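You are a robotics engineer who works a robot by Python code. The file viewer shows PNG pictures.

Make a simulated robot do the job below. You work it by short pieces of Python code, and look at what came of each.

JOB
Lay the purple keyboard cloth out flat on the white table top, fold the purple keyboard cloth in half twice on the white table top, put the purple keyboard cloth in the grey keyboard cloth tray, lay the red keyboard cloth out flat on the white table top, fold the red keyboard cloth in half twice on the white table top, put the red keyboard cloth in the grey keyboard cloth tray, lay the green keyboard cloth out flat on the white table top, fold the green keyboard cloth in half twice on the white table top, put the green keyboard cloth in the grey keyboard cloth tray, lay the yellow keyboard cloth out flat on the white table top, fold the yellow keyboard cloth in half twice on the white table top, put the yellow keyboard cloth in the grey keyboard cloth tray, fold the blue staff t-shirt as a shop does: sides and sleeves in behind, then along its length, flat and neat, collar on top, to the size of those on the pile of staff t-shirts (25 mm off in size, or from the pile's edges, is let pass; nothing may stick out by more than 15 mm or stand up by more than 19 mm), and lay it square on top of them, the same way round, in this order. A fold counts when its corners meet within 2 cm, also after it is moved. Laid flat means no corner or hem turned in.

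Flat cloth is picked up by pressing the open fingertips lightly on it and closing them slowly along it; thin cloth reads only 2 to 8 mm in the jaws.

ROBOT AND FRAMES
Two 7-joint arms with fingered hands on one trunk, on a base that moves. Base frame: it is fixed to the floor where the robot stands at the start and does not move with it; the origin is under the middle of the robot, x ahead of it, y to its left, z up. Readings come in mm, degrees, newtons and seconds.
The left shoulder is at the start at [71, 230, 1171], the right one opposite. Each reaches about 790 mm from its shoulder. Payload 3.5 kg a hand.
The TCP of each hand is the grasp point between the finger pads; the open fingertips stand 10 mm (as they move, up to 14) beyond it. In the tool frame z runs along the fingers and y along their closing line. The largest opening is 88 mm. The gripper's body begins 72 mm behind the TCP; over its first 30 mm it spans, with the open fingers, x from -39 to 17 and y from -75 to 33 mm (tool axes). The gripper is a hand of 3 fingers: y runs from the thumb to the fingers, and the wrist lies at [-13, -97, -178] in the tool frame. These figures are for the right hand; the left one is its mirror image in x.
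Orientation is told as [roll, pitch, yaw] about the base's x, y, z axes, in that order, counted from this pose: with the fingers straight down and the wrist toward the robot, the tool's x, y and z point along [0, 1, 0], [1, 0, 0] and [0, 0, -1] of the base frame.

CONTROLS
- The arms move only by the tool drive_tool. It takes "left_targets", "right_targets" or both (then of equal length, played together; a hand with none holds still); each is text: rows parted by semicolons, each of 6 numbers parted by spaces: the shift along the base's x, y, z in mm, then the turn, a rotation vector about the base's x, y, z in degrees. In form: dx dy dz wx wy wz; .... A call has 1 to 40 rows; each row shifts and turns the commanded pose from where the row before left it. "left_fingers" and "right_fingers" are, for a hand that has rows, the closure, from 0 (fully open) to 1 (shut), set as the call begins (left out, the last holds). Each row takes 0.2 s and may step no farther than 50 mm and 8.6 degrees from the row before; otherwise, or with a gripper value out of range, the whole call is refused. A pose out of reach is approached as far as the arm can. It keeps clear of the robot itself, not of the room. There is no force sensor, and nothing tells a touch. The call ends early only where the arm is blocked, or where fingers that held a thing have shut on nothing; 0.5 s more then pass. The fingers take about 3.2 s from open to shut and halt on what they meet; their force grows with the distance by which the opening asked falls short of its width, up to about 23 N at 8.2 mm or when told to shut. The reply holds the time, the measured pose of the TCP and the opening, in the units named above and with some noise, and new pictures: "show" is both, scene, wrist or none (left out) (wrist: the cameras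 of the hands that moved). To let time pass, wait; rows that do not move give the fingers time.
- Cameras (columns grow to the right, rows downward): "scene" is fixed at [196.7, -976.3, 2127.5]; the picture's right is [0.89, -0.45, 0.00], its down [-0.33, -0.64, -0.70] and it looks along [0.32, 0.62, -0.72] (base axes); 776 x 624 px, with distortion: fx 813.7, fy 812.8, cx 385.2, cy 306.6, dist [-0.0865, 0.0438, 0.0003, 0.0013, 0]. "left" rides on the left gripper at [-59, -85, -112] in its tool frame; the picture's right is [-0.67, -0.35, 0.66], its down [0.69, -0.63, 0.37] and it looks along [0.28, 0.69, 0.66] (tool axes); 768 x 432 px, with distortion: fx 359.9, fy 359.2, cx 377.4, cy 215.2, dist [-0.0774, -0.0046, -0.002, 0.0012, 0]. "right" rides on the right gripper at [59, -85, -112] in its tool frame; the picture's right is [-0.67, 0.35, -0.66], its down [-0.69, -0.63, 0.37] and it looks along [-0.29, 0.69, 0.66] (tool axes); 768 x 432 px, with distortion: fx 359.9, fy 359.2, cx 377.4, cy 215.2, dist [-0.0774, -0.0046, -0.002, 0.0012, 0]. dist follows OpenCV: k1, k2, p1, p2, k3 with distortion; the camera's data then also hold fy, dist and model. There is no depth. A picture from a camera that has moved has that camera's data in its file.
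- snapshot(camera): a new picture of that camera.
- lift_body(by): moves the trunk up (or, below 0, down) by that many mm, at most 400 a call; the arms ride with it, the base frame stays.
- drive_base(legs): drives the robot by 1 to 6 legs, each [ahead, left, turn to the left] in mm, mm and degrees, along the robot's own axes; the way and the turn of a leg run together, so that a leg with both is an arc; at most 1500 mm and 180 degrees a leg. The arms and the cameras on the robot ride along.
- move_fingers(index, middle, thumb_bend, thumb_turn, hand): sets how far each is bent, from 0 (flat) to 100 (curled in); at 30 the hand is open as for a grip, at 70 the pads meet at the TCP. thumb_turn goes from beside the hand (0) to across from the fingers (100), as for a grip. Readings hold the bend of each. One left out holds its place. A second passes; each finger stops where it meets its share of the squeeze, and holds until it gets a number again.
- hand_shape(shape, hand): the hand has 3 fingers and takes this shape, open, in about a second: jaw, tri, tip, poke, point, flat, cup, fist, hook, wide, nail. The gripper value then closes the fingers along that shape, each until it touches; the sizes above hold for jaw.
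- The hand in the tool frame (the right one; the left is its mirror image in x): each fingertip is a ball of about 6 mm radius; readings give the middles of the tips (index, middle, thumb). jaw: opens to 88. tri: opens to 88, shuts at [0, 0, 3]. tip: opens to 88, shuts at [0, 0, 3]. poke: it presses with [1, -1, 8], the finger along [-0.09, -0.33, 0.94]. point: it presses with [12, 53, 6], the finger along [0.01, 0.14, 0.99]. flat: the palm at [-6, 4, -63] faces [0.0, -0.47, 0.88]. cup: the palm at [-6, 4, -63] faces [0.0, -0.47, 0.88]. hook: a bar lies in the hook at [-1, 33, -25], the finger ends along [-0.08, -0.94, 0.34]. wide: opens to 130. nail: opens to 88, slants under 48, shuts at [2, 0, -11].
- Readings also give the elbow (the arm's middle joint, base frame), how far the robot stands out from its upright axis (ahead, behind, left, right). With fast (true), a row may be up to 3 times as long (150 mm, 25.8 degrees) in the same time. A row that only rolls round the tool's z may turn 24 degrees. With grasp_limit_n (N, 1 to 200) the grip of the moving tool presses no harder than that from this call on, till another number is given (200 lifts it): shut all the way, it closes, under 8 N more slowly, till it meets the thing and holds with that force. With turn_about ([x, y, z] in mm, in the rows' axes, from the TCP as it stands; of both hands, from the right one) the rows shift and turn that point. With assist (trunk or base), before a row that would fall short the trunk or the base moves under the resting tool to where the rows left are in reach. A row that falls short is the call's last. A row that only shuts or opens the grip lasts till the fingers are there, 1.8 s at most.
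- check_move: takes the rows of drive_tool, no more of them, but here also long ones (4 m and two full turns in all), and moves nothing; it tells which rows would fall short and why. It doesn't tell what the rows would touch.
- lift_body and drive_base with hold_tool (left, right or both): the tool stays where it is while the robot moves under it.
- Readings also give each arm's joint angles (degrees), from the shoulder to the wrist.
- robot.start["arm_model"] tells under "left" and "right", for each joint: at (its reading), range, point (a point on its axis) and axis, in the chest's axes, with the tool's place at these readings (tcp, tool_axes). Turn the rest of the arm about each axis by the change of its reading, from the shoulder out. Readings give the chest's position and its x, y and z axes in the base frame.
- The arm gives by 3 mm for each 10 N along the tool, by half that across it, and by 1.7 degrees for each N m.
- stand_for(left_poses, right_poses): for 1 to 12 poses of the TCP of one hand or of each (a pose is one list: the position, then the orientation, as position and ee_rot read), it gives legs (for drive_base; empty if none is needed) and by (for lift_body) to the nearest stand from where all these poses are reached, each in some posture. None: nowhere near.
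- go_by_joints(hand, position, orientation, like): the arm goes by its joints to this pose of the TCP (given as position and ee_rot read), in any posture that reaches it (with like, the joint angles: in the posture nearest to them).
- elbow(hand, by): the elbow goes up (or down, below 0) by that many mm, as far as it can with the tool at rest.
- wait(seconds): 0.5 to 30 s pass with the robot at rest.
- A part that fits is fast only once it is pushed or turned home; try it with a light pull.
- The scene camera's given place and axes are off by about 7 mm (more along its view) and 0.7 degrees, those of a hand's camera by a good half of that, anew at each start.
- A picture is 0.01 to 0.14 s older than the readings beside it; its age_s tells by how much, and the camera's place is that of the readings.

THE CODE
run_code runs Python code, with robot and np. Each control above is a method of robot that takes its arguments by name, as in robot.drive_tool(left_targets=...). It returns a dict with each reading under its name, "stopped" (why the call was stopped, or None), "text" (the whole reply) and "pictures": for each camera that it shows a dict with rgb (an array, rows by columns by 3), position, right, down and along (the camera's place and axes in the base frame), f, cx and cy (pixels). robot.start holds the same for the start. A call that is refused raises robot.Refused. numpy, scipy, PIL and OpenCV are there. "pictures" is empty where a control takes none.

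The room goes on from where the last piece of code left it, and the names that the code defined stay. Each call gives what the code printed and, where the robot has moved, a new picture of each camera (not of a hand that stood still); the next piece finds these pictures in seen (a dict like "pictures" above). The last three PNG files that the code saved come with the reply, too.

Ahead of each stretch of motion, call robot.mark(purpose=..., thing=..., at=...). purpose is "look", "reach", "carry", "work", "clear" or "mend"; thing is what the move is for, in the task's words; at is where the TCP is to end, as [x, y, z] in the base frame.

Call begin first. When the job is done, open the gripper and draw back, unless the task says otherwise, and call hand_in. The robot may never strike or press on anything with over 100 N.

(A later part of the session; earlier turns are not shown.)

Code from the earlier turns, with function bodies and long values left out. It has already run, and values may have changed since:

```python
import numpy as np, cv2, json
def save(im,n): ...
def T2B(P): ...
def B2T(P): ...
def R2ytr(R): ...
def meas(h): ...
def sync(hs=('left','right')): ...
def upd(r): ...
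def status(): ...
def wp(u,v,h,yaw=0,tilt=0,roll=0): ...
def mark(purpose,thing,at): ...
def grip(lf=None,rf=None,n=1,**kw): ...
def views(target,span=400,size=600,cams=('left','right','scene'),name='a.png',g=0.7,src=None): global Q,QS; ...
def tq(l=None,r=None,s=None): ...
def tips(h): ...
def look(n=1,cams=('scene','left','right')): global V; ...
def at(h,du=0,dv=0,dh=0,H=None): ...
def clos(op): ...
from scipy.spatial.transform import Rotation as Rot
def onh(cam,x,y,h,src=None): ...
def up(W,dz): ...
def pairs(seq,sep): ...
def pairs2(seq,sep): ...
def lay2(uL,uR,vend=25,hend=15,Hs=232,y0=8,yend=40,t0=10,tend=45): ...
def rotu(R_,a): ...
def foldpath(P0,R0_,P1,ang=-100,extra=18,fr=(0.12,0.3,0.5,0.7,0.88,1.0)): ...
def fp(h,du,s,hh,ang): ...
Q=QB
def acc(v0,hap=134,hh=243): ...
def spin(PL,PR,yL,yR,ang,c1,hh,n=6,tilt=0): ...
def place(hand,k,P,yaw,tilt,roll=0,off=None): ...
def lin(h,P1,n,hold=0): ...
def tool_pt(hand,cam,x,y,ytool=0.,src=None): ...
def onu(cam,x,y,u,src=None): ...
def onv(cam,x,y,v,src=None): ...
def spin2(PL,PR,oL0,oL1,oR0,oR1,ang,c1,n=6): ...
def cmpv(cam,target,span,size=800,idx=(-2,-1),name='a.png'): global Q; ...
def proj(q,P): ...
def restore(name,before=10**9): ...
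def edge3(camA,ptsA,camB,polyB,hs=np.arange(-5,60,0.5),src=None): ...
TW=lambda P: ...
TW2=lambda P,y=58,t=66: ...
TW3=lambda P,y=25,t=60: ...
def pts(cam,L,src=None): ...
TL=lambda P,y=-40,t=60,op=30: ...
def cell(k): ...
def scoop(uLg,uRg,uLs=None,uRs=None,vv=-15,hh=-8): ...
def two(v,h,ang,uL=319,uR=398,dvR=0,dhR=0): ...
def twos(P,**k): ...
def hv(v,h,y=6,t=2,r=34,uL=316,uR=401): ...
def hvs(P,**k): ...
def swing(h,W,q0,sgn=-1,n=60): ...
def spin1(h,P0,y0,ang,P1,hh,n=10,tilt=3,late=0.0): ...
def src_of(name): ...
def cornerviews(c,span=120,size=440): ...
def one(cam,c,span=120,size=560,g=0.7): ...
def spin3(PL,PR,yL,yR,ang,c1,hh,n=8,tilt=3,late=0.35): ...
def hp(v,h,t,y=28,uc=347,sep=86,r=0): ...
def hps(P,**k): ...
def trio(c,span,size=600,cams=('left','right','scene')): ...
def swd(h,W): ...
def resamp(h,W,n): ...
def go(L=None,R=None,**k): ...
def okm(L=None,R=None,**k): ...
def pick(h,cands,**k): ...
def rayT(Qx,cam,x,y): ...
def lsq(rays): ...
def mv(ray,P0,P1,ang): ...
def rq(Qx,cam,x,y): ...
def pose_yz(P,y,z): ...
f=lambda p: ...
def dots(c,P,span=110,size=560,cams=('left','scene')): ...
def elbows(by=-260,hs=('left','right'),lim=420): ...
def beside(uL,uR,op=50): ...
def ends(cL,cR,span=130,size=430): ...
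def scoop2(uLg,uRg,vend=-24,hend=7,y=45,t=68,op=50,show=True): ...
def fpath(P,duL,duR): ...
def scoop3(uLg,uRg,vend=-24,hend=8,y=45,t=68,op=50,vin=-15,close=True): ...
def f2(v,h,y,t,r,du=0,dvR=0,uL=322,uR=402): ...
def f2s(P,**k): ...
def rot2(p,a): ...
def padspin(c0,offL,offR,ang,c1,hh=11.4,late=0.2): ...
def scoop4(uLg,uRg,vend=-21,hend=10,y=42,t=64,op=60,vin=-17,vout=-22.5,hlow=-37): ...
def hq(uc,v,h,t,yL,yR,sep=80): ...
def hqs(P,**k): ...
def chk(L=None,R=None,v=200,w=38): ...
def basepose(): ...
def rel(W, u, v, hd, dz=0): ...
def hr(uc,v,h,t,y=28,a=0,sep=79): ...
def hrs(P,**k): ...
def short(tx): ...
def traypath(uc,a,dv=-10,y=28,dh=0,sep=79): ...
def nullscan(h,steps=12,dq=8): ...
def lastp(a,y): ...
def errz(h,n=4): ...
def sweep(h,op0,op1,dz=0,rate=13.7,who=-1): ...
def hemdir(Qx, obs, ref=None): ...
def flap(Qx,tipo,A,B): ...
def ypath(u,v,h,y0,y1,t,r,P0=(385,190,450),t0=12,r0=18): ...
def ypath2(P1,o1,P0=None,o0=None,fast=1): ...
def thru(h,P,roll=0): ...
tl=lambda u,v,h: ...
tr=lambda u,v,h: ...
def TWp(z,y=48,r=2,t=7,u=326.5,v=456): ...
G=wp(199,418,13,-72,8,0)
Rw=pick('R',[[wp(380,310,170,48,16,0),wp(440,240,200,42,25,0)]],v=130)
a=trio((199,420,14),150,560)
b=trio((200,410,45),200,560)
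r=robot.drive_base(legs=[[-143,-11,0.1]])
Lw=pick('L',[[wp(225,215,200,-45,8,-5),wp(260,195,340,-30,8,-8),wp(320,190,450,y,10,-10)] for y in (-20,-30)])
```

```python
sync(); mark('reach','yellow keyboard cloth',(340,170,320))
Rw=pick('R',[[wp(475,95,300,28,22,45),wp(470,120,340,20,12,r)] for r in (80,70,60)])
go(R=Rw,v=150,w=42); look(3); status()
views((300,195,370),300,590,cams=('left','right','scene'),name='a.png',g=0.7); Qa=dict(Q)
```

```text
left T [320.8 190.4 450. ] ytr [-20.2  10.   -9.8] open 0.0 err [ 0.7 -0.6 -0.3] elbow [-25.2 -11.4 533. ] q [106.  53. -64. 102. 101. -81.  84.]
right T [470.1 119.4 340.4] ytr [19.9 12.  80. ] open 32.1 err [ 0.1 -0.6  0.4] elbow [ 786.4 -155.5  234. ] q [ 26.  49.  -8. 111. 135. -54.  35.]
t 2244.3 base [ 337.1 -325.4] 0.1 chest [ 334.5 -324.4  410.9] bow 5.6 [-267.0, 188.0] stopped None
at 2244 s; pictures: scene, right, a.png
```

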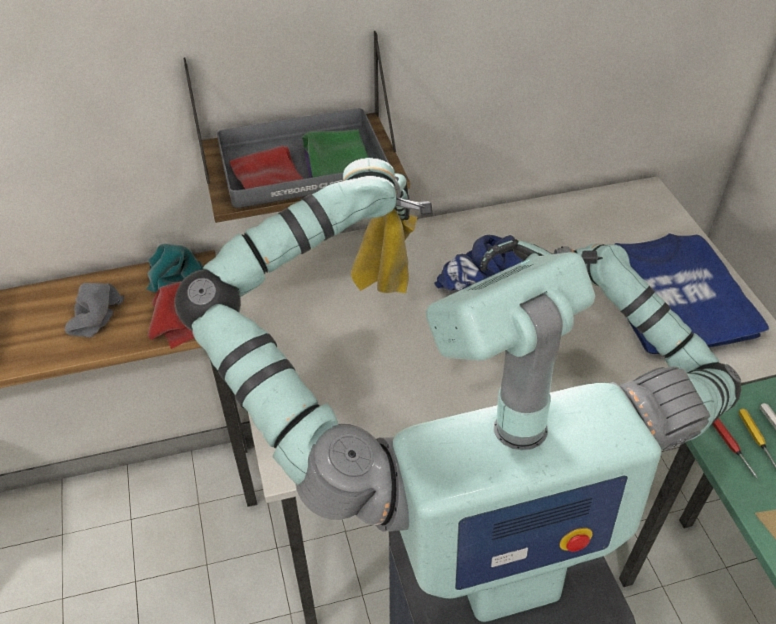

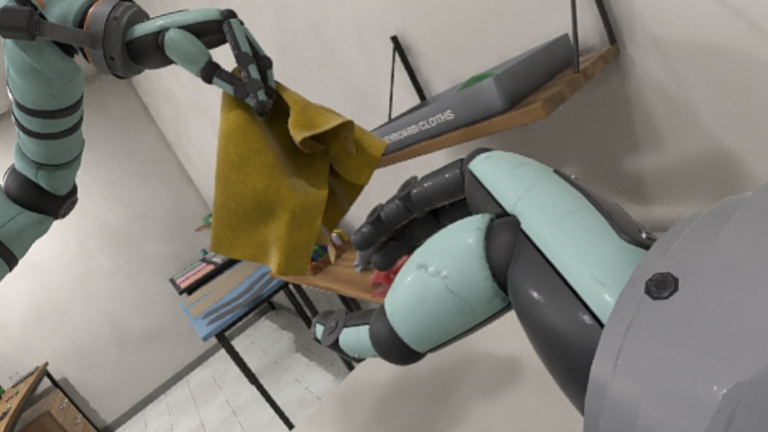

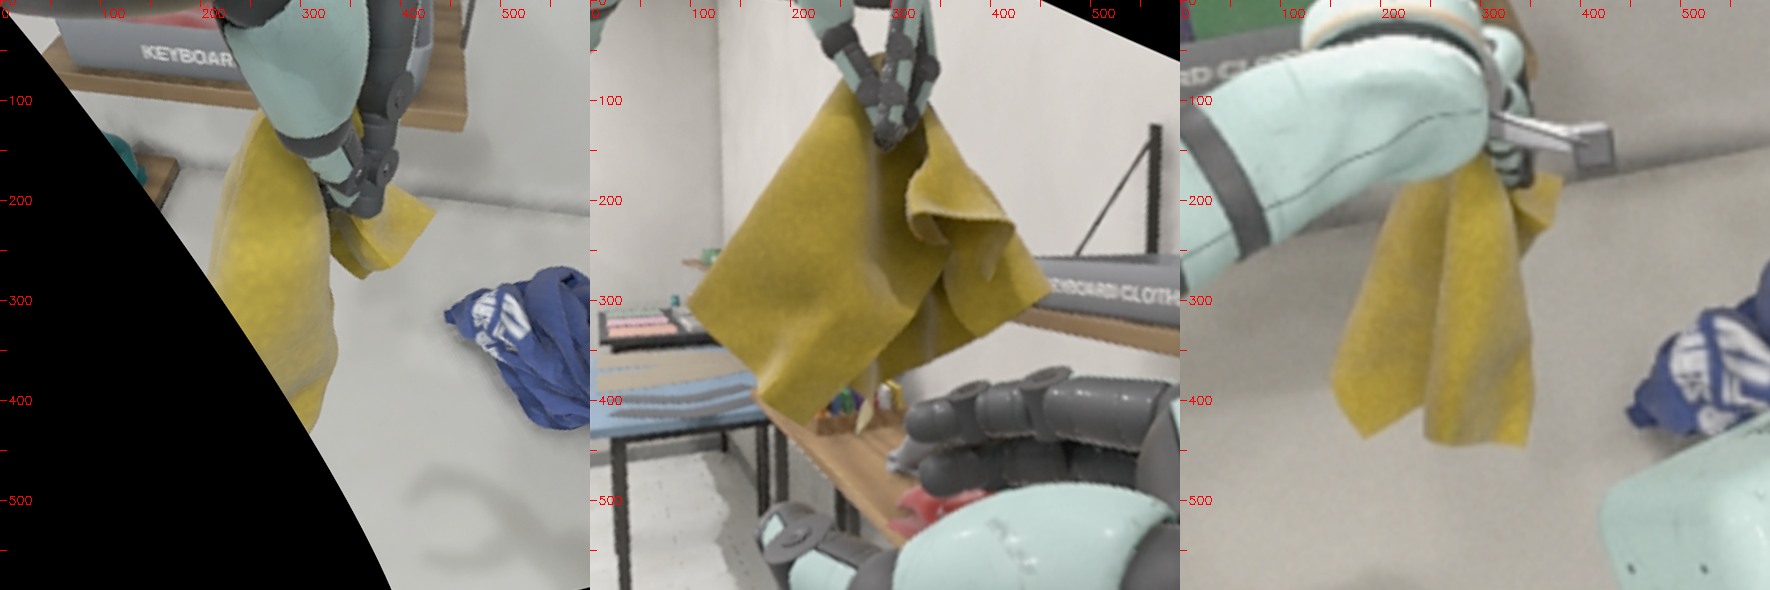

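```python
look(2); views((300,195,370),300,590,cams=('left','right','scene'),name='c.png',g=0.7)
print('tip',tq(r=(217,425),s=(345,445)),'lobe1',tq(r=(97,300),s=(250,441)),'c2',tq(r=(268,433),s=(185,437)),'apex',onu('right',287,52,300,Q),onu('right',287,52,310,Q))
print('far lobe',tq(l=(435,210),r=(425,222),s=(383,178)),'c3',tq(l=(362,278),r=(330,242)),tq(l=(362,278),r=(400,278)))
views((300,180,360),260,880,cams=('right','scene'),name='a.png',g=0.55); Qb=dict(Q)
```

```text
tip (array([312.4, 146.9, 309.2]), [3.0, 3.0]) lobe1 (array([251.7, 104. , 366.8]), [0.1, 0.1]) c2 (array([241.4, 202. , 279.5]), [2.0, 2.0]) apex [300.  190.7 489.6] [310.  186.3 486.6]
far lobe (array([359.1, 231.3, 405.4]), [1.8, 0.6, 2.0]) c3 (array([332.1, 195.8, 395.5]), [2.7, 2.7]) (array([337.7, 221.6, 373.8]), [11.5, 11.5])
at 2244 s; pictures: c.png, a.png
```

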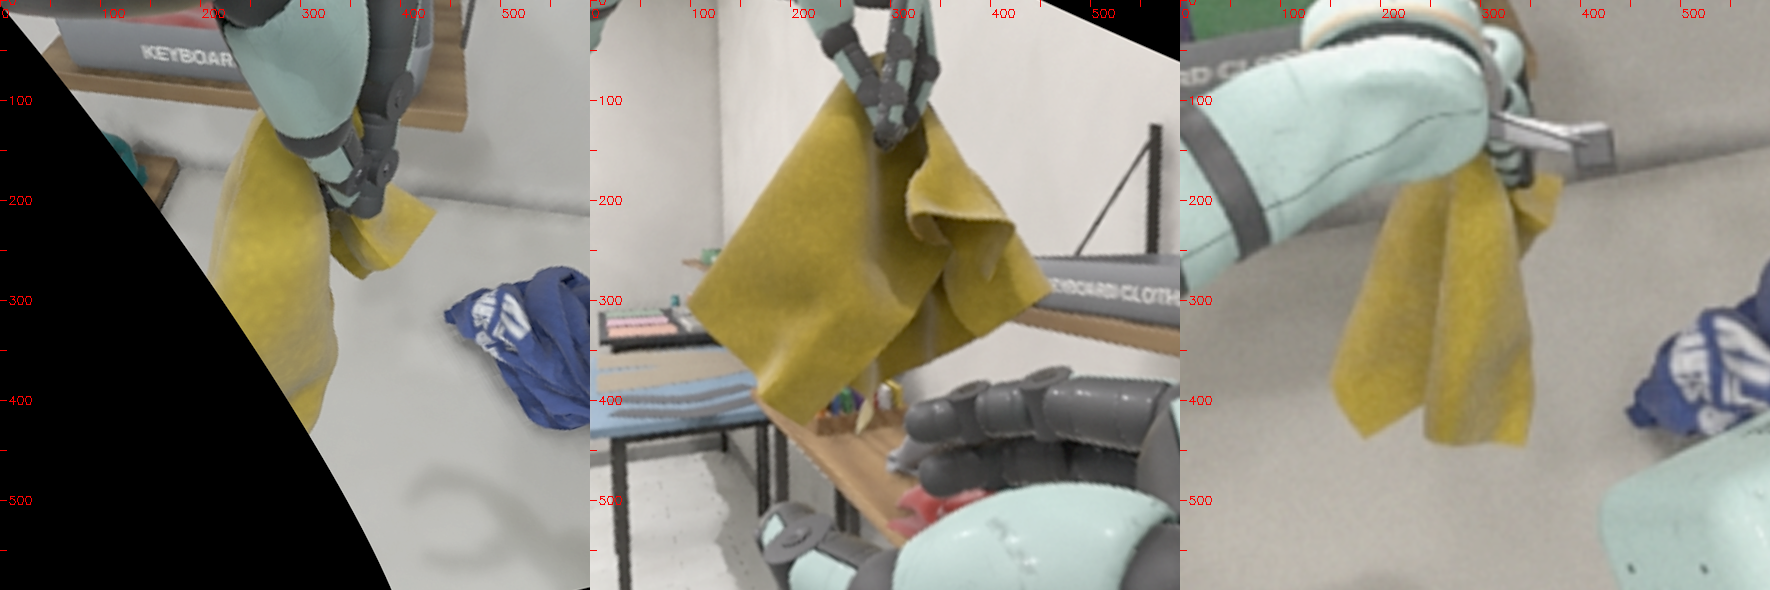

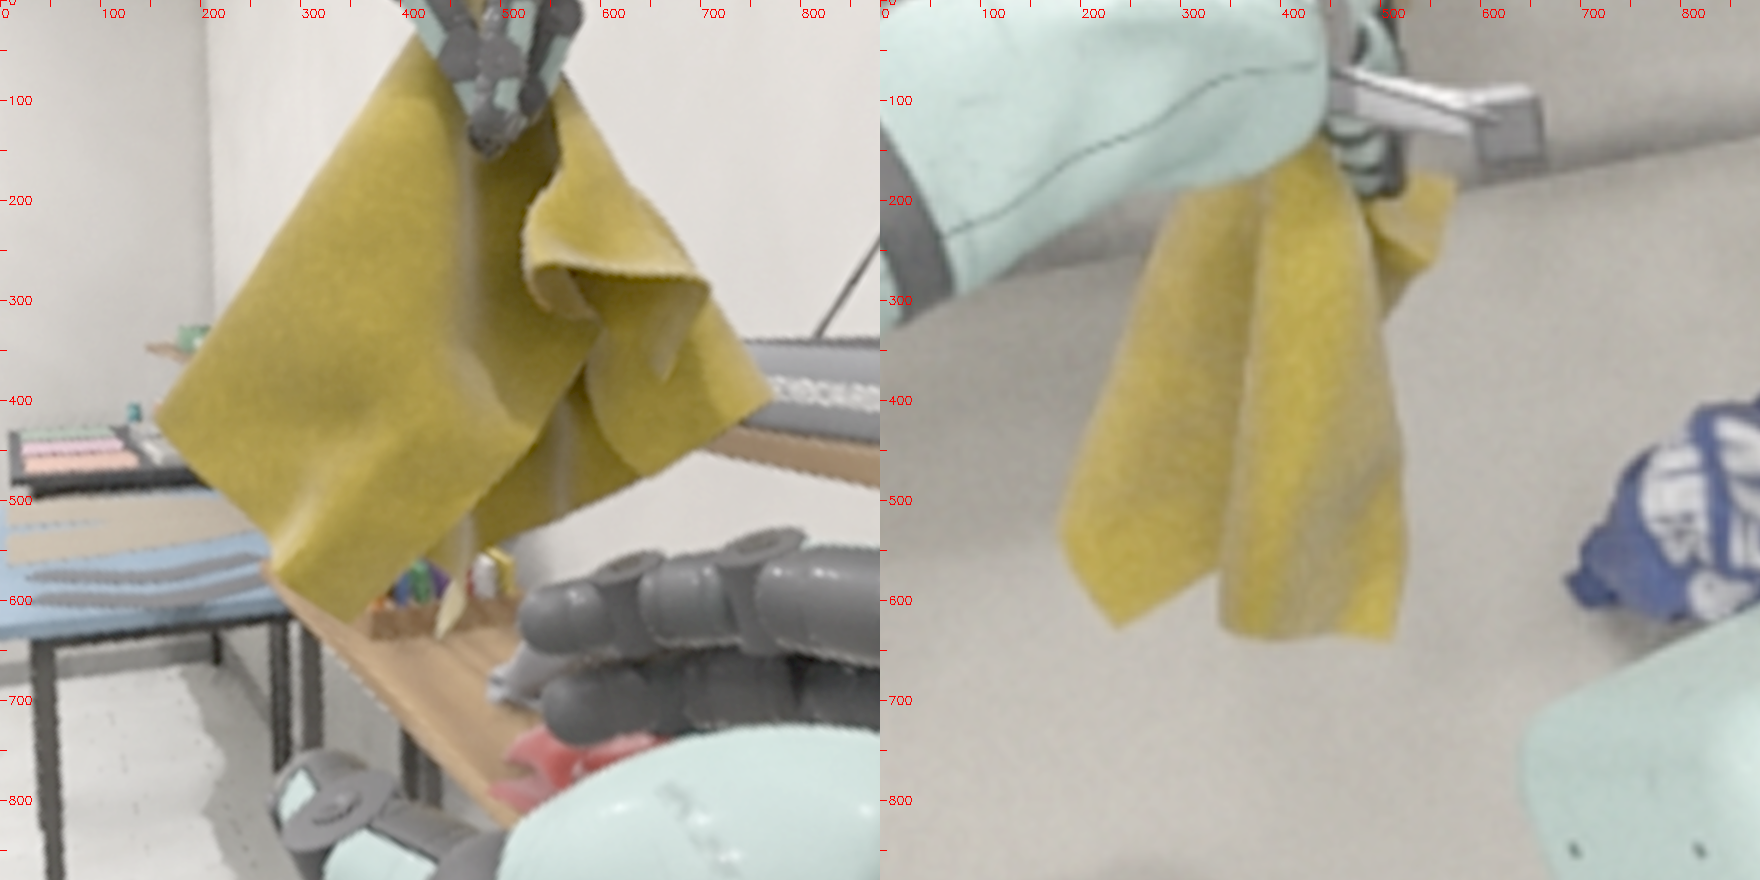

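```python
tp,u1,u2,nn,bs=flap(Qb,{'right':(352,622),'scene':(513,640)},{'right':(272,577),'scene':(445,633)},{'right':(420,553),'scene':(526,545)})
if nn[0]<0: nn=-nn
views(tp+20*bs,110,800,cams=('right','scene'),name='a.png',g=0.55); Qc=dict(Q)
def pth(tp,u1,u2,nn,bs,k,rot=0):
    M=Rot.from_euler('z',rot,degrees=True).as_matrix(); c=np.array([310,190,0.])
    tp=c+M@(tp-c); u1,u2,nn,bs=[M@a for a in(u1,u2,nn,bs)]
    z=bs*(1-k)+u1*k; z/=np.linalg.norm(z); y=-nn; g=tp+16*bs-2*z
    return [wp(450,125,310,25,5,110),pose_yz(g-75*z+15*nn,y,z),pose_yz(g-28*z,y,z),pose_yz(g,y,z)]
for rot in (0,-30,-55):
    for k in (0.3,0.7,1.0):
        W=pth(tp,u1,u2,nn,bs,k,rot); ok,n,tx=chk(None,W,w=42); print(rot,k,ok,n,np.round(R2ytr(W[-1][1])),[s[:200] for s in short(tx)][:1])
```

```text
tip [312.4 146.3 309.5] [3.0, 3.0] u1 [ 0.4 -0.8  0.5] [1.4 0.3] u2 [0.3 0.6 0.7] [1.1 0.9] ang 87 n [-0.9 -0.1  0.5] b [ 0.5 -0.1  0.9]
0 0.3 False 19 [ 97.  29. 158.] ['right hand would fall short: row 11, 12, 13, 14, 15, 16, 17, 18, 19 (row 11: joint 5, 6 at its end (1 is at the shoulder); short by 5.0 mm and 3.0 degrees; the last pose is in reach with the trunk mov']
0 0.7 False 18 [ 97.  29. 140.] ['right hand would fall short: row 11, 12, 13, 14, 15, 16, 17, 18 (row 11: joint 5, 6 at its end (1 is at the shoulder); short by 16.0 mm and 7.0 degrees; the last pose is in reach with the trunk moved ']
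0 1.0 False 17 [ 97.  29. 128.] ['right hand would fall short: row 10, 11, 12, 13, 14, 15, 16, 17 (row 10: joint 5, 6 at its end (1 is at the shoulder); short by 14.0 mm and 6.0 degrees; the last pose is in reach with the trunk moved ']
-30 0.3 False 16 [ 67.  29. 158.] ['right hand would fall short: row 11, 12, 13, 15, 16 (row 11: joint 5 at its end (1 is at the shoulder); short by 21.0 mm and 7.0 degrees; the last pose is in reach with the trunk moved by -100.0 mm; w']
-30 0.7 False 15 [ 67.  29. 140.] ['right hand would fall short: row 10, 11, 12, 15 (row 10: joint 5 at its end (1 is at the shoulder); short by 18.0 mm and 5.0 degrees; the last pose is in reach with the trunk moved by -100.0 mm; with ']
-30 1.0 False 14 [ 67.  29. 128.] ['right hand would fall short: row 9, 10, 11 (row 9: joint 5 at its end (1 is at the shoulder); short by 8.0 mm and 2.0 degrees; the last pose is in reach with the trunk moved by -100.0 mm; with assist ']
-55 0.3 False 14 [ 42.  29. 158.] ['right hand would fall short: row 10, 11, 12, 13, 14 (row 10: joint 5 at its end (1 is at the shoulder); short by 22.0 mm and 6.0 degrees; the last pose is in reach with the trunk moved by -100.0 mm; w']
-55 0.7 False 13 [ 42.  29. 140.] ['right hand would fall short: row 9, 10 (row 9: joint 5 at its end (1 is at the shoulder); short by 8.0 mm and 2.0 degrees; another posture of the arm reaches the last pose; with assist the robot looks']
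-55 1.0 False 12 [ 42.  29. 128.] ['right hand would fall short: row 9 (row 9: joint 5 at its end (1 is at the shoulder); short by 22.0 mm and 5.0 degrees; another posture of the arm reaches the last pose; with assist the robot looks fo']
at 2244 s; pictures: scene, a.png
```

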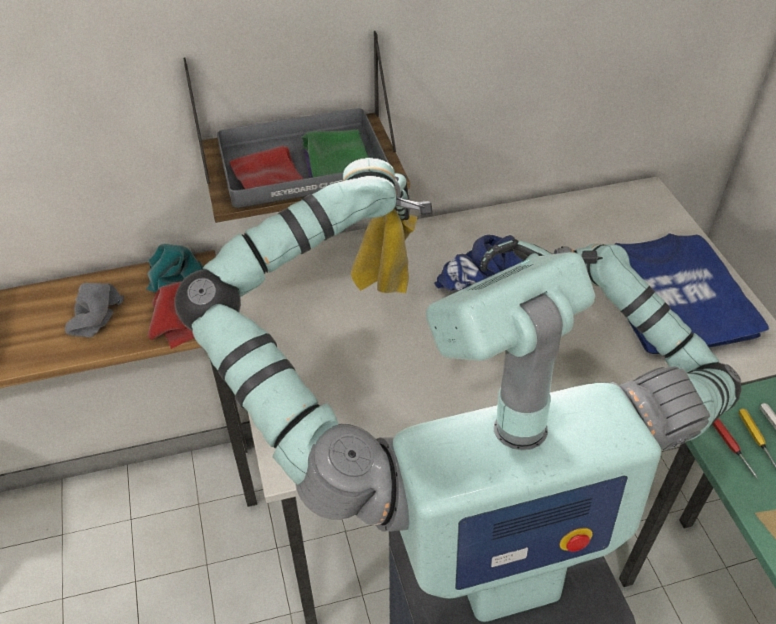

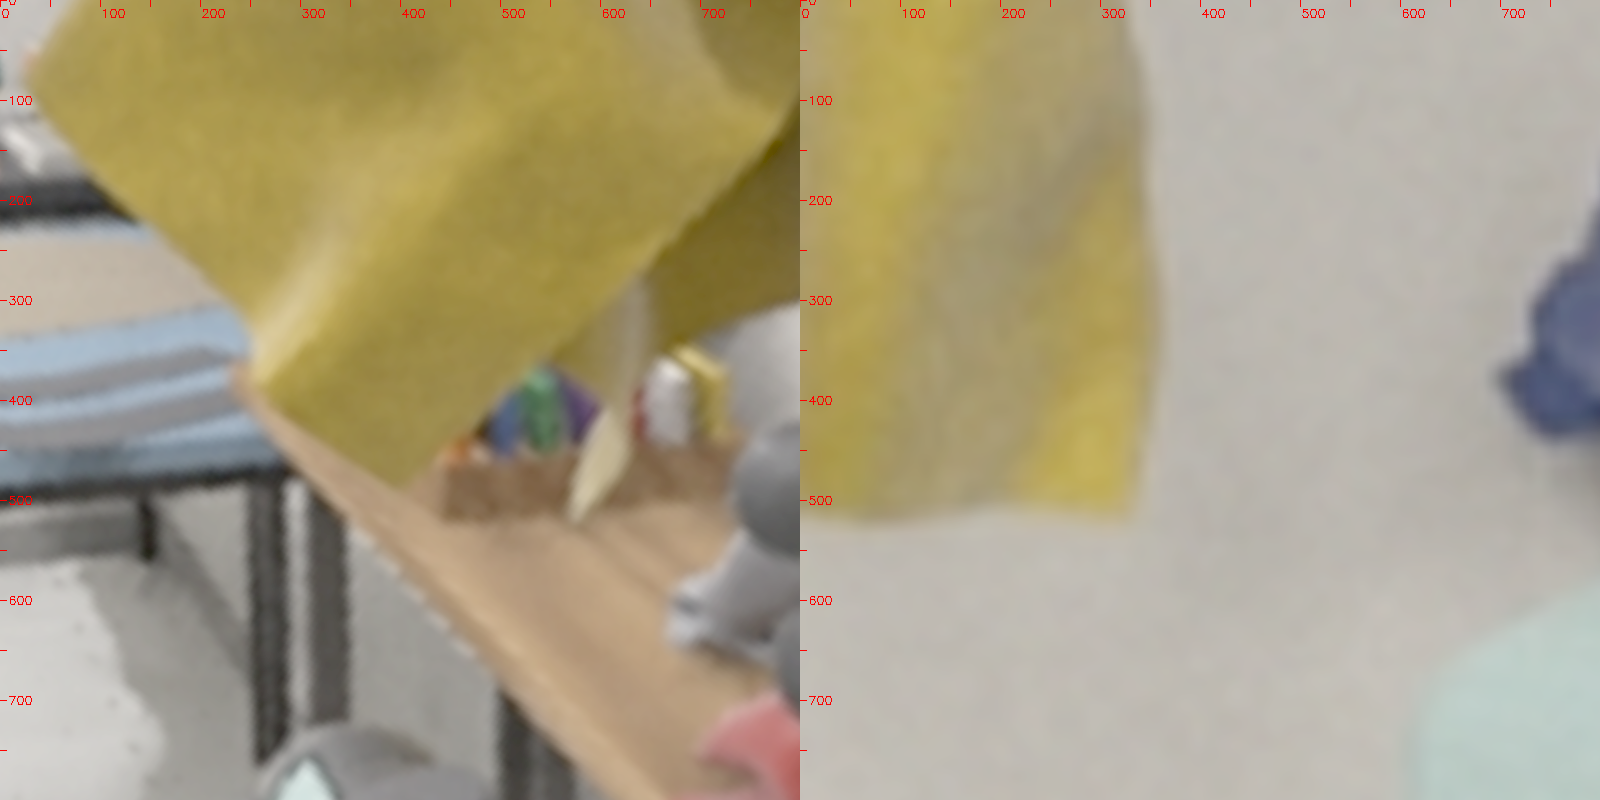

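```python
def pth(k,rot,d,mix):
    M=Rot.from_euler('z',rot,degrees=True).as_matrix(); c=np.array([320,190,0.])
    t=c+M@(tp-c)+d; a1,a2,n,b=[M@a for a in(u1,u2,nn,bs)]
    n=n.copy(); n[2]*=mix; n/=np.linalg.norm(n)
    z=b*(1-k)+a1*k; z=z-n*(z@n); z/=np.linalg.norm(z); y=-n; g=t+16*b-2*z
    return [pose_yz(g-95*z+25*n+[15,0,10],y,z+np.array([-.4,0,-.3])),pose_yz(g-28*z,y,z),pose_yz(g,y,z)]
for rot in (-60,-90):
  for d in ([0,0,0],[0,0,90],[60,0,90],[40,-60,60]):
    o=[]
    for k in (0.4,0.8):
      for mix in (1,0):
        W=pth(k,rot,np.array(d),mix); ok,n,tx=chk(None,W,w=42); o.append((k,mix,ok))
    okL=okm(L=wp(*(np.array([320,190,450])+d),-20+rot,10,-10))
    print(rot,d,okL,o)
```

```text
-60 [0, 0, 0] True [(0.4, 1, False), (0.4, 0, True), (0.8, 1, False), (0.8, 0, True)]
-60 [0, 0, 90] True [(0.4, 1, False), (0.4, 0, True), (0.8, 1, True), (0.8, 0, True)]
-60 [60, 0, 90] True [(0.4, 1, False), (0.4, 0, True), (0.8, 1, True), (0.8, 0, True)]
-60 [40, -60, 60] True [(0.4, 1, False), (0.4, 0, True), (0.8, 1, True), (0.8, 0, True)]
-90 [0, 0, 0] True [(0.4, 1, False), (0.4, 0, False), (0.8, 1, True), (0.8, 0, True)]
-90 [0, 0, 90] False [(0.4, 1, False), (0.4, 0, True), (0.8, 1, True), (0.8, 0, True)]
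-90 [60, 0, 90] False [(0.4, 1, False), (0.4, 0, True), (0.8, 1, True), (0.8, 0, True)]
-90 [40, -60, 60] True [(0.4, 1, False), (0.4, 0, True), (0.8, 1, True), (0.8, 0, True)]
at 2244 s; pictures: scene
```

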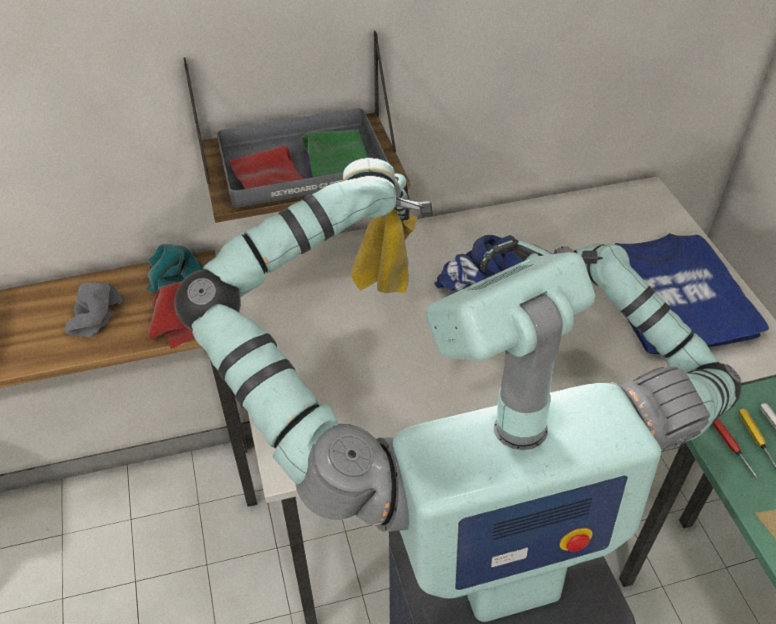

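```python
sync(); mark('reach','yellow keyboard cloth',(305,175,385))
Rw=pick('R',[[wp(440,125,310,22,10,100),wp(400,120,300,22,8,r)] for r in (112,105)],w=40)
go(L=[wp(335,183,485,-55,10,-10),wp(350,175,510,-90,10,-10)],R=Rw,v=120,w=32); upd(robot.wait(seconds=3)); look(2); status()
views((315,170,410),240,880,cams=('right','scene'),name='a.png',g=0.55); Qb=dict(Q)
views((315,170,410),300,600,cams=('left',),name='b.png',g=0.55); Qb.update(Q)
```

```text
left T [349.2 175.2 509.6] ytr [-89.7  10.  -10.1] open 0.0 err [-0.8  0.2 -0.4] elbow [ 74.7  23.8 510. ] q [ 104.   32.  -42.   54.  154. -112.    7.]
right T [399.7 119.9 299.4] ytr [ 21.6   8.2 112. ] open 32.1 err [-0.3 -0.1 -0.6] elbow [ 668.5 -167.9  145. ] q [ 21.  21. -11.  99. 145. -59.  28.]
t 2250.9 base [ 337.1 -325.4] 0.1 chest [ 334.1 -324.1  411.2] bow 5.6 [-267.0, 188.0] stopped None
at 2251 s; pictures: scene, right, left, a.png, b.png
```

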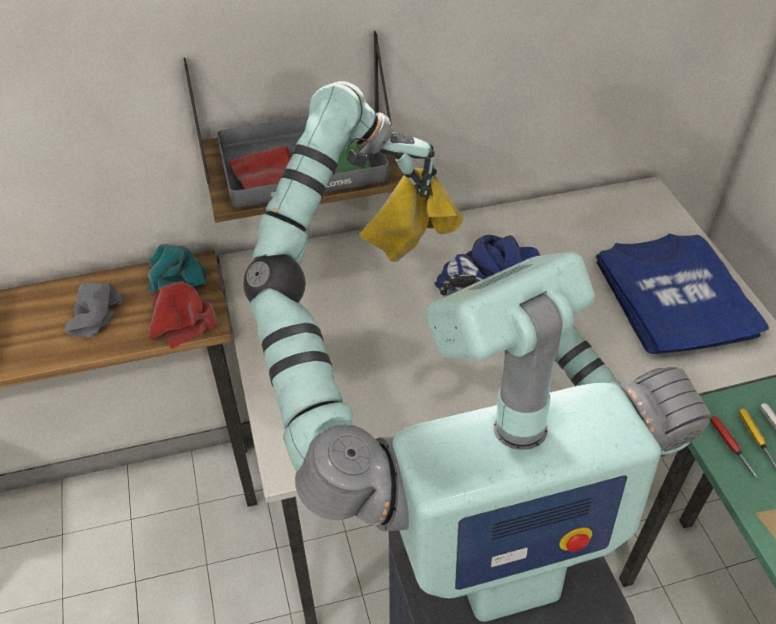

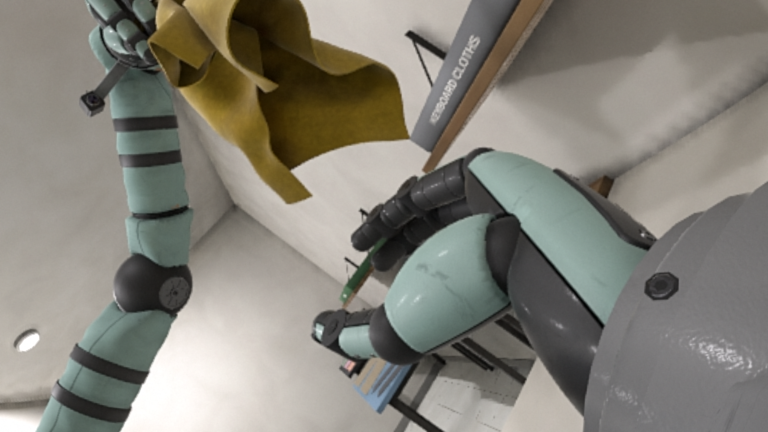

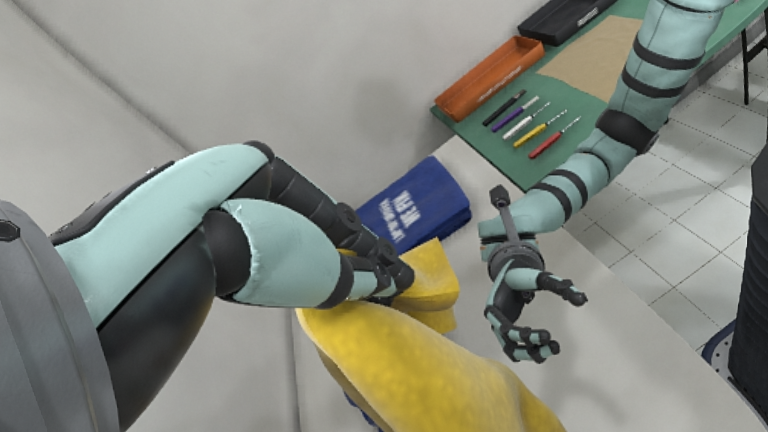

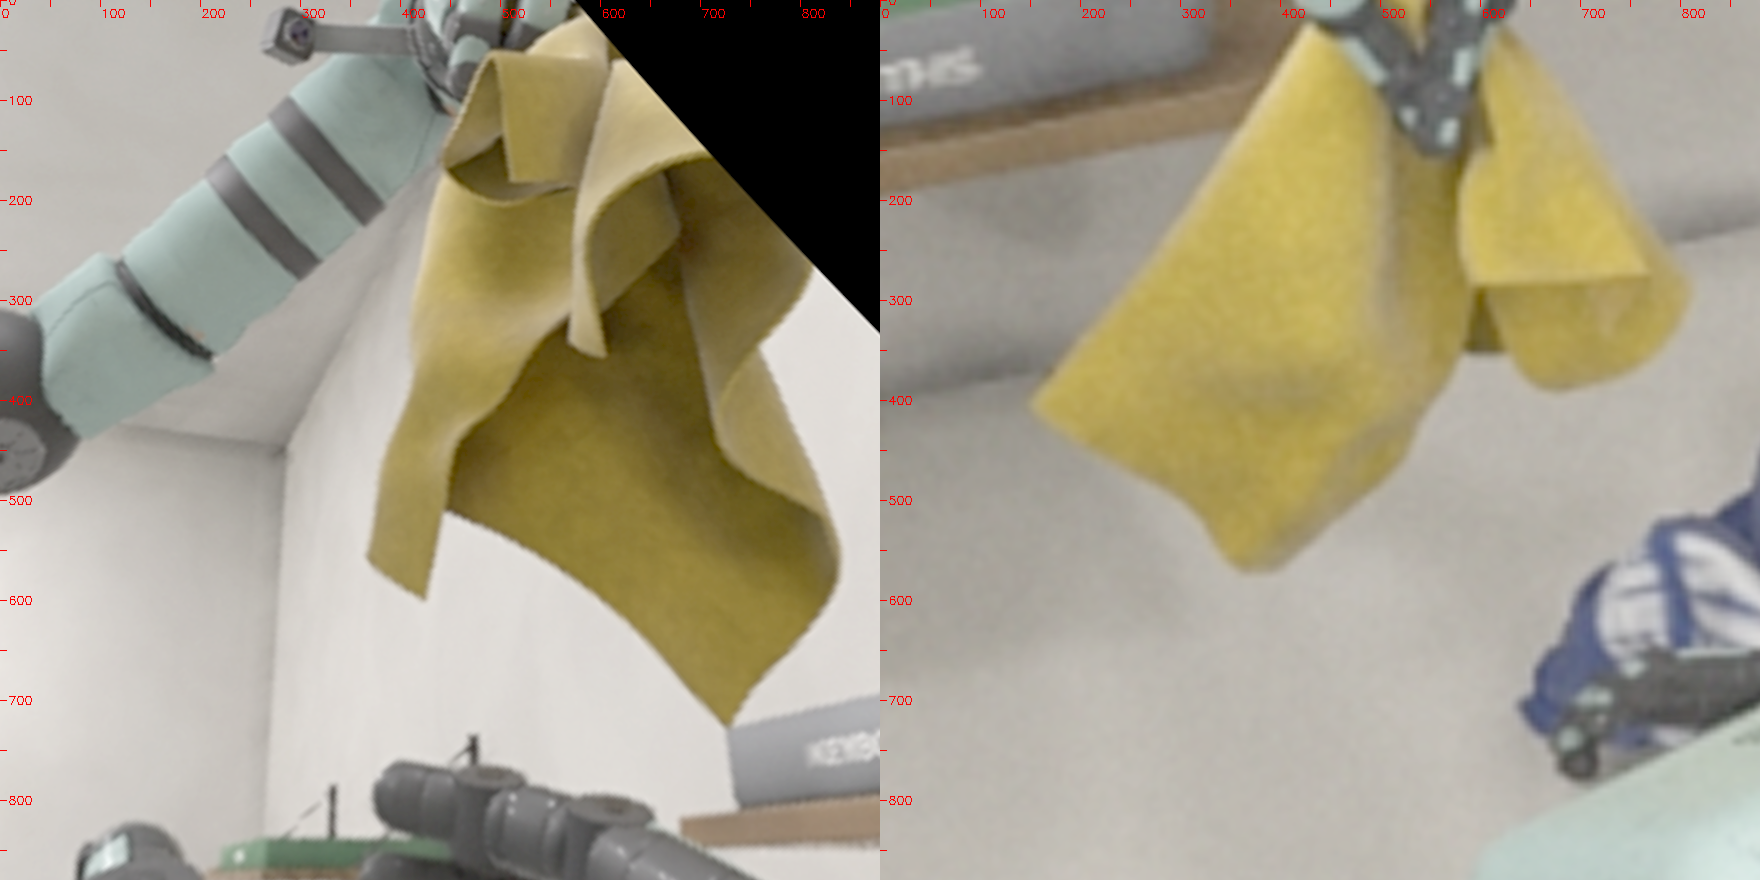

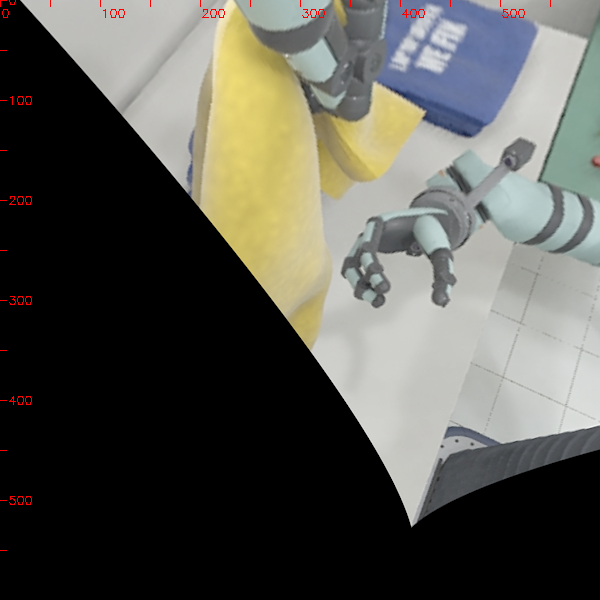

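```python
M=Rot.from_euler('z',-69.5,degrees=True).as_matrix(); p0=np.array([320.5,190.6,450.1]); p1=np.array([349.2,175.2,509.6])
def oldray(x,y):
    o,d=rq(Qc,'right',x,y); return p1+M@(o-p0),M@d
tp,e=lsq([oldray(400,488),rq(Qb,'right',425,600)]); print(tp,e)
rg,e=lsq([oldray(262,392),rq(Qb,'right',368,557)]); print(rg,e)
print(lsq([oldray(262,392),rq(Qb,'right',368,557),rq(Qb,'scene',347,566)]), lsq([oldray(400,488),rq(Qb,'right',425,600),rq(Qb,'scene',392,572)]))
n1=np.cross(oldray(400,488)[1],oldray(600,305)[1]); n2=np.cross(rq(Qb,'right',425,600)[1],rq(Qb,'right',448,480)[1]); u2=np.cross(n1,n2); u2/=np.linalg.norm(u2); u2*=np.sign(u2[2])
u1=(rg-tp)/np.linalg.norm(rg-tp); print(u1,u2,np.degrees(np.arccos(u1@u2)),np.linalg.norm(rg-tp))
nn=np.cross(u1,u2); nn/=np.linalg.norm(nn); nn*=-np.sign(nn[1]); bs=(u1+u2)/np.linalg.norm(u1+u2); print(nn,bs)
def pth(k,mix,depth=15):
    n=nn.copy(); n[2]*=mix; n/=np.linalg.norm(n)
    z=bs*(1-k)+u1*k; z=z-n*(z@n); z/=np.linalg.norm(z); y=-n; g=tp+depth*bs-2*z
    return [pose_yz(g-70*z,y,z),pose_yz(g-26*z,y,z),pose_yz(g,y,z)]
for k in (0.2,0.5,0.8):
    for mix in (1,0.6,0.3):
        W=pth(k,mix); ok,n,tx=chk(None,W,w=42); print(k,mix,ok,np.round(R2ytr(W[-1][1])))
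```

```text
[305.4 169.7 369. ] [1.2, 1.2]
[286.7 159.1 385.4] [1.5, 1.5]
(array([285.9, 158.2, 384.6]), [2.7, 0.7, 2.5]) (array([303.3, 169.4, 368.1]), [3.2, 0.6, 3.6])
[-0.7 -0.4  0.6] [ 0.7 -0.1  0.7] 91.93459351420988 27.049196820309422
[ 0.2 -0.9 -0.3] [ 0.  -0.3  0.9]
0.2 1 False [ 14.  19. 167.]
0.2 0.6 False [ 14.  12. 167.]
0.2 0.3 False [ 14.   6. 167.]
0.5 1 False [ 14.  19. 153.]
0.5 0.6 False [ 14.  12. 153.]
0.5 0.3 True [ 14.   6. 152.]
0.8 1 True [ 14.  19. 139.]
0.8 0.6 True [ 14.  12. 138.]
0.8 0.3 True [ 14.   6. 138.]
at 2251 s; pictures: scene
```

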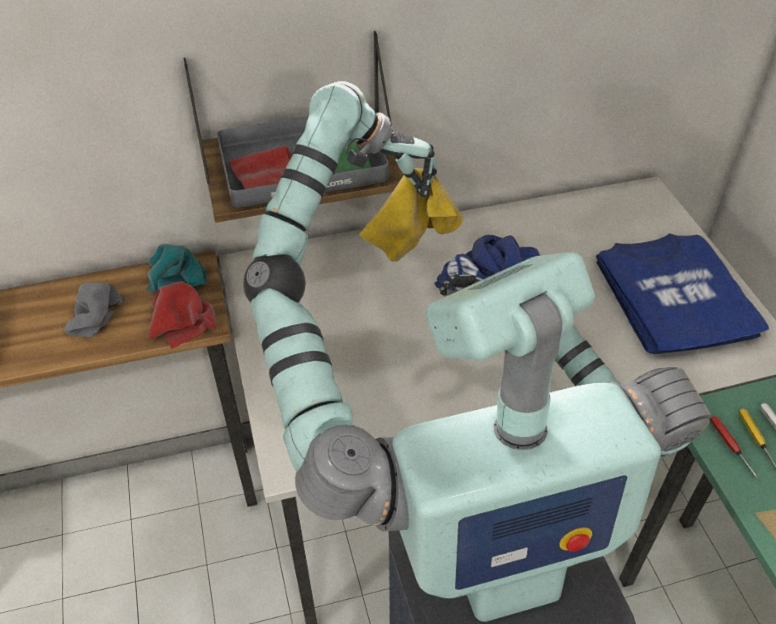

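```python
sync(); W=pick('R',[pth(k,m,16) for k,m in ((0.7,0.8),(0.7,0.6),(0.8,0.6))],w=40)
gp=tp+16*bs; mark('reach','yellow keyboard cloth',gp)
go(R=W[:2],rf=clos(26),v=110,w=40); look(1); a=dots(gp,[tp,gp,rg],cams=('right','scene'))
go(R=W[2],v=40,hold=2); look(2); b=dots(gp,[tp,gp,rg],cams=('right','scene')); status(); print(tips('right'))
save(np.hstack([a,b]),'a.png')
```

```text
left T [348.2 175.2 509.7] ytr [-89.7  10.  -10.1] open 0.0 err [-0.9  0.   0.1] elbow [ 74.7  23.8 509. ] q [ 104.   32.  -42.   54.  154. -112.    7.]
right T [306.9 164.9 382.4] ytr [ 14.7  15.6 143.3] open 24.8 err [ 0.2 -0.1 -0.1] elbow [ 525.3 -123.2  154. ] q [ 34.  -4. -12.  82. 163. -54.   7.]
t 2255.1 base [ 337.1 -325.4] 0.1 chest [ 333.4 -323.8  410.9] bow 5.6 [-267.0, 188.0] stopped None
[[304.4 182.2 392.6]
 [293.8 181.  384.5]
 [310.3 144.9 379. ]]
at 2255 s; pictures: scene, right, a.png
```

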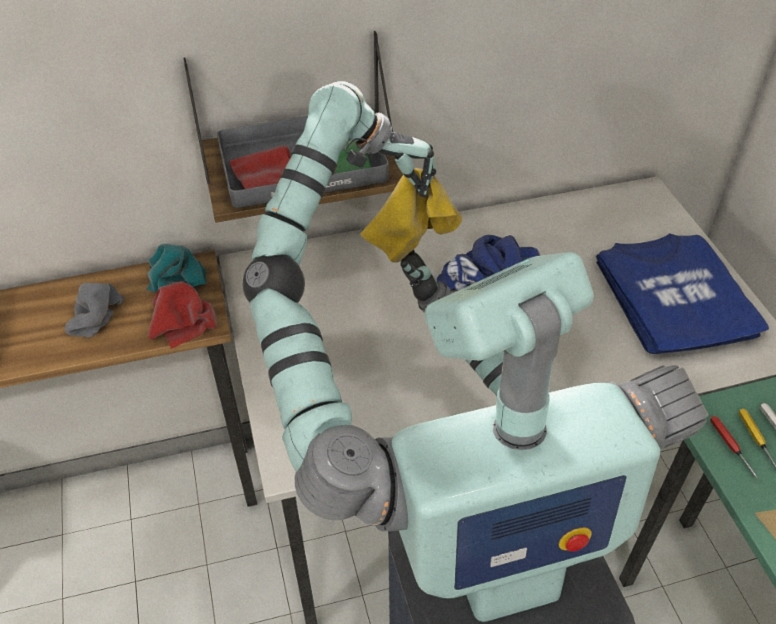

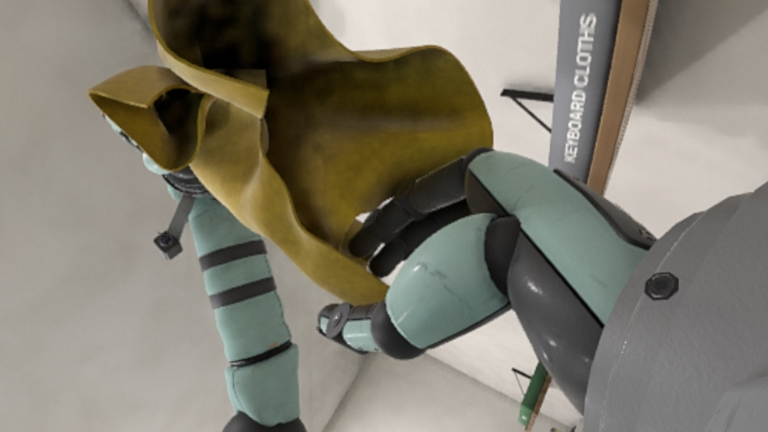

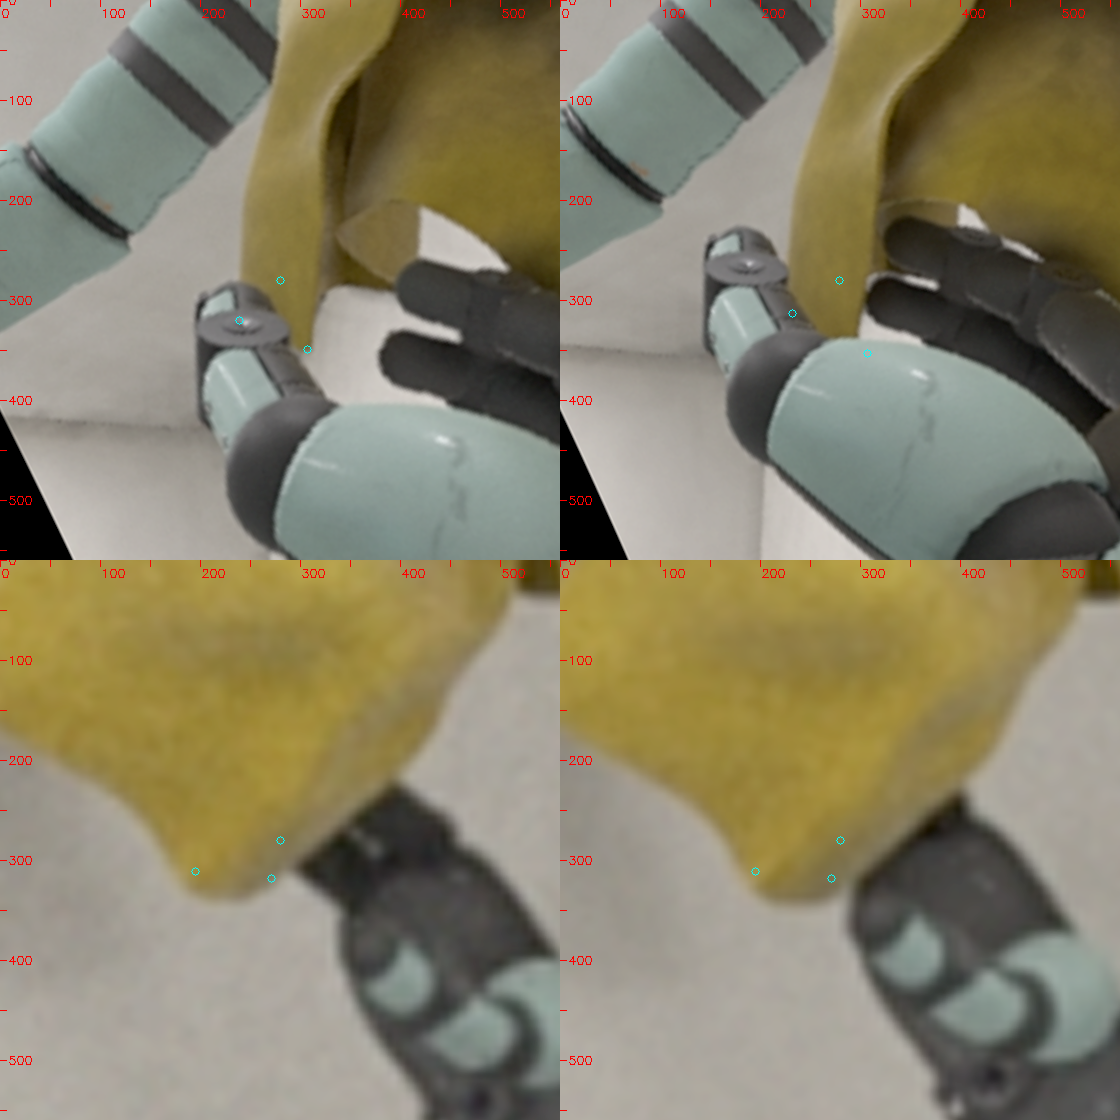

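```python
sync(); go(R=at('right',0,-1.5,1),v=20); grip(rf=1.0); look(2)
c=B2T(meas('right')[0]); a=np.hstack([dots(c,[c],110,520,(k,)) for k in ('right','scene')])
sync(); mark('carry','yellow keyboard cloth',(385,190,450))
Rs=resamp('right',[wp(385,190,450,15,12,18)],4)
Rw=[(T2B(p),r[1]) for p,r in zip([(330,170,385),(362,180,402),(380,186,425),(385,190,450)],Rs)]
Lw=[wp(318,178,500,-82,10,-8),wp(285,183,470,-72,9,-6),wp(262,188,435,-62,8,-4),wp(256,190,405,-52,6,-2)]
print([round(float(np.linalg.norm(l[0]-r[0]))) for l,r in zip(Lw,Rw)])
assert okm(L=Lw,R=Rw,w=40)
go(L=Lw,R=Rw,w=40,hold=2); look(2); status()
b=trio((330,190,400),300,520)
save(np.vstack([np.hstack([a,np.zeros((520,520,3),np.uint8)]),b]),'a.png')
```

```text
[116, 103, 118, 137]
left T [256.7 189.9 404.4] ytr [-52.2   5.8  -2.1] open 0.0 err [ 0.7 -0.1 -0.6] elbow [-59.3  -9.3 442. ] q [ 84.  54. -42.  98. 115. -89.  37.]
right T [385.9 190.4 450.5] ytr [15.2 12.2 18. ] open 0.0 err [0.9 0.4 0.5] elbow [739.1 -36.6 526. ] q [103.  63. -64. 108.  99. -72.  86.]
t 2263.1 base [ 337.1 -325.4] 0.1 chest [ 333.8 -323.6  410.4] bow 5.6 [-267.0, 188.0] stopped None
at 2264 s; pictures: scene, right, left, a.png
```

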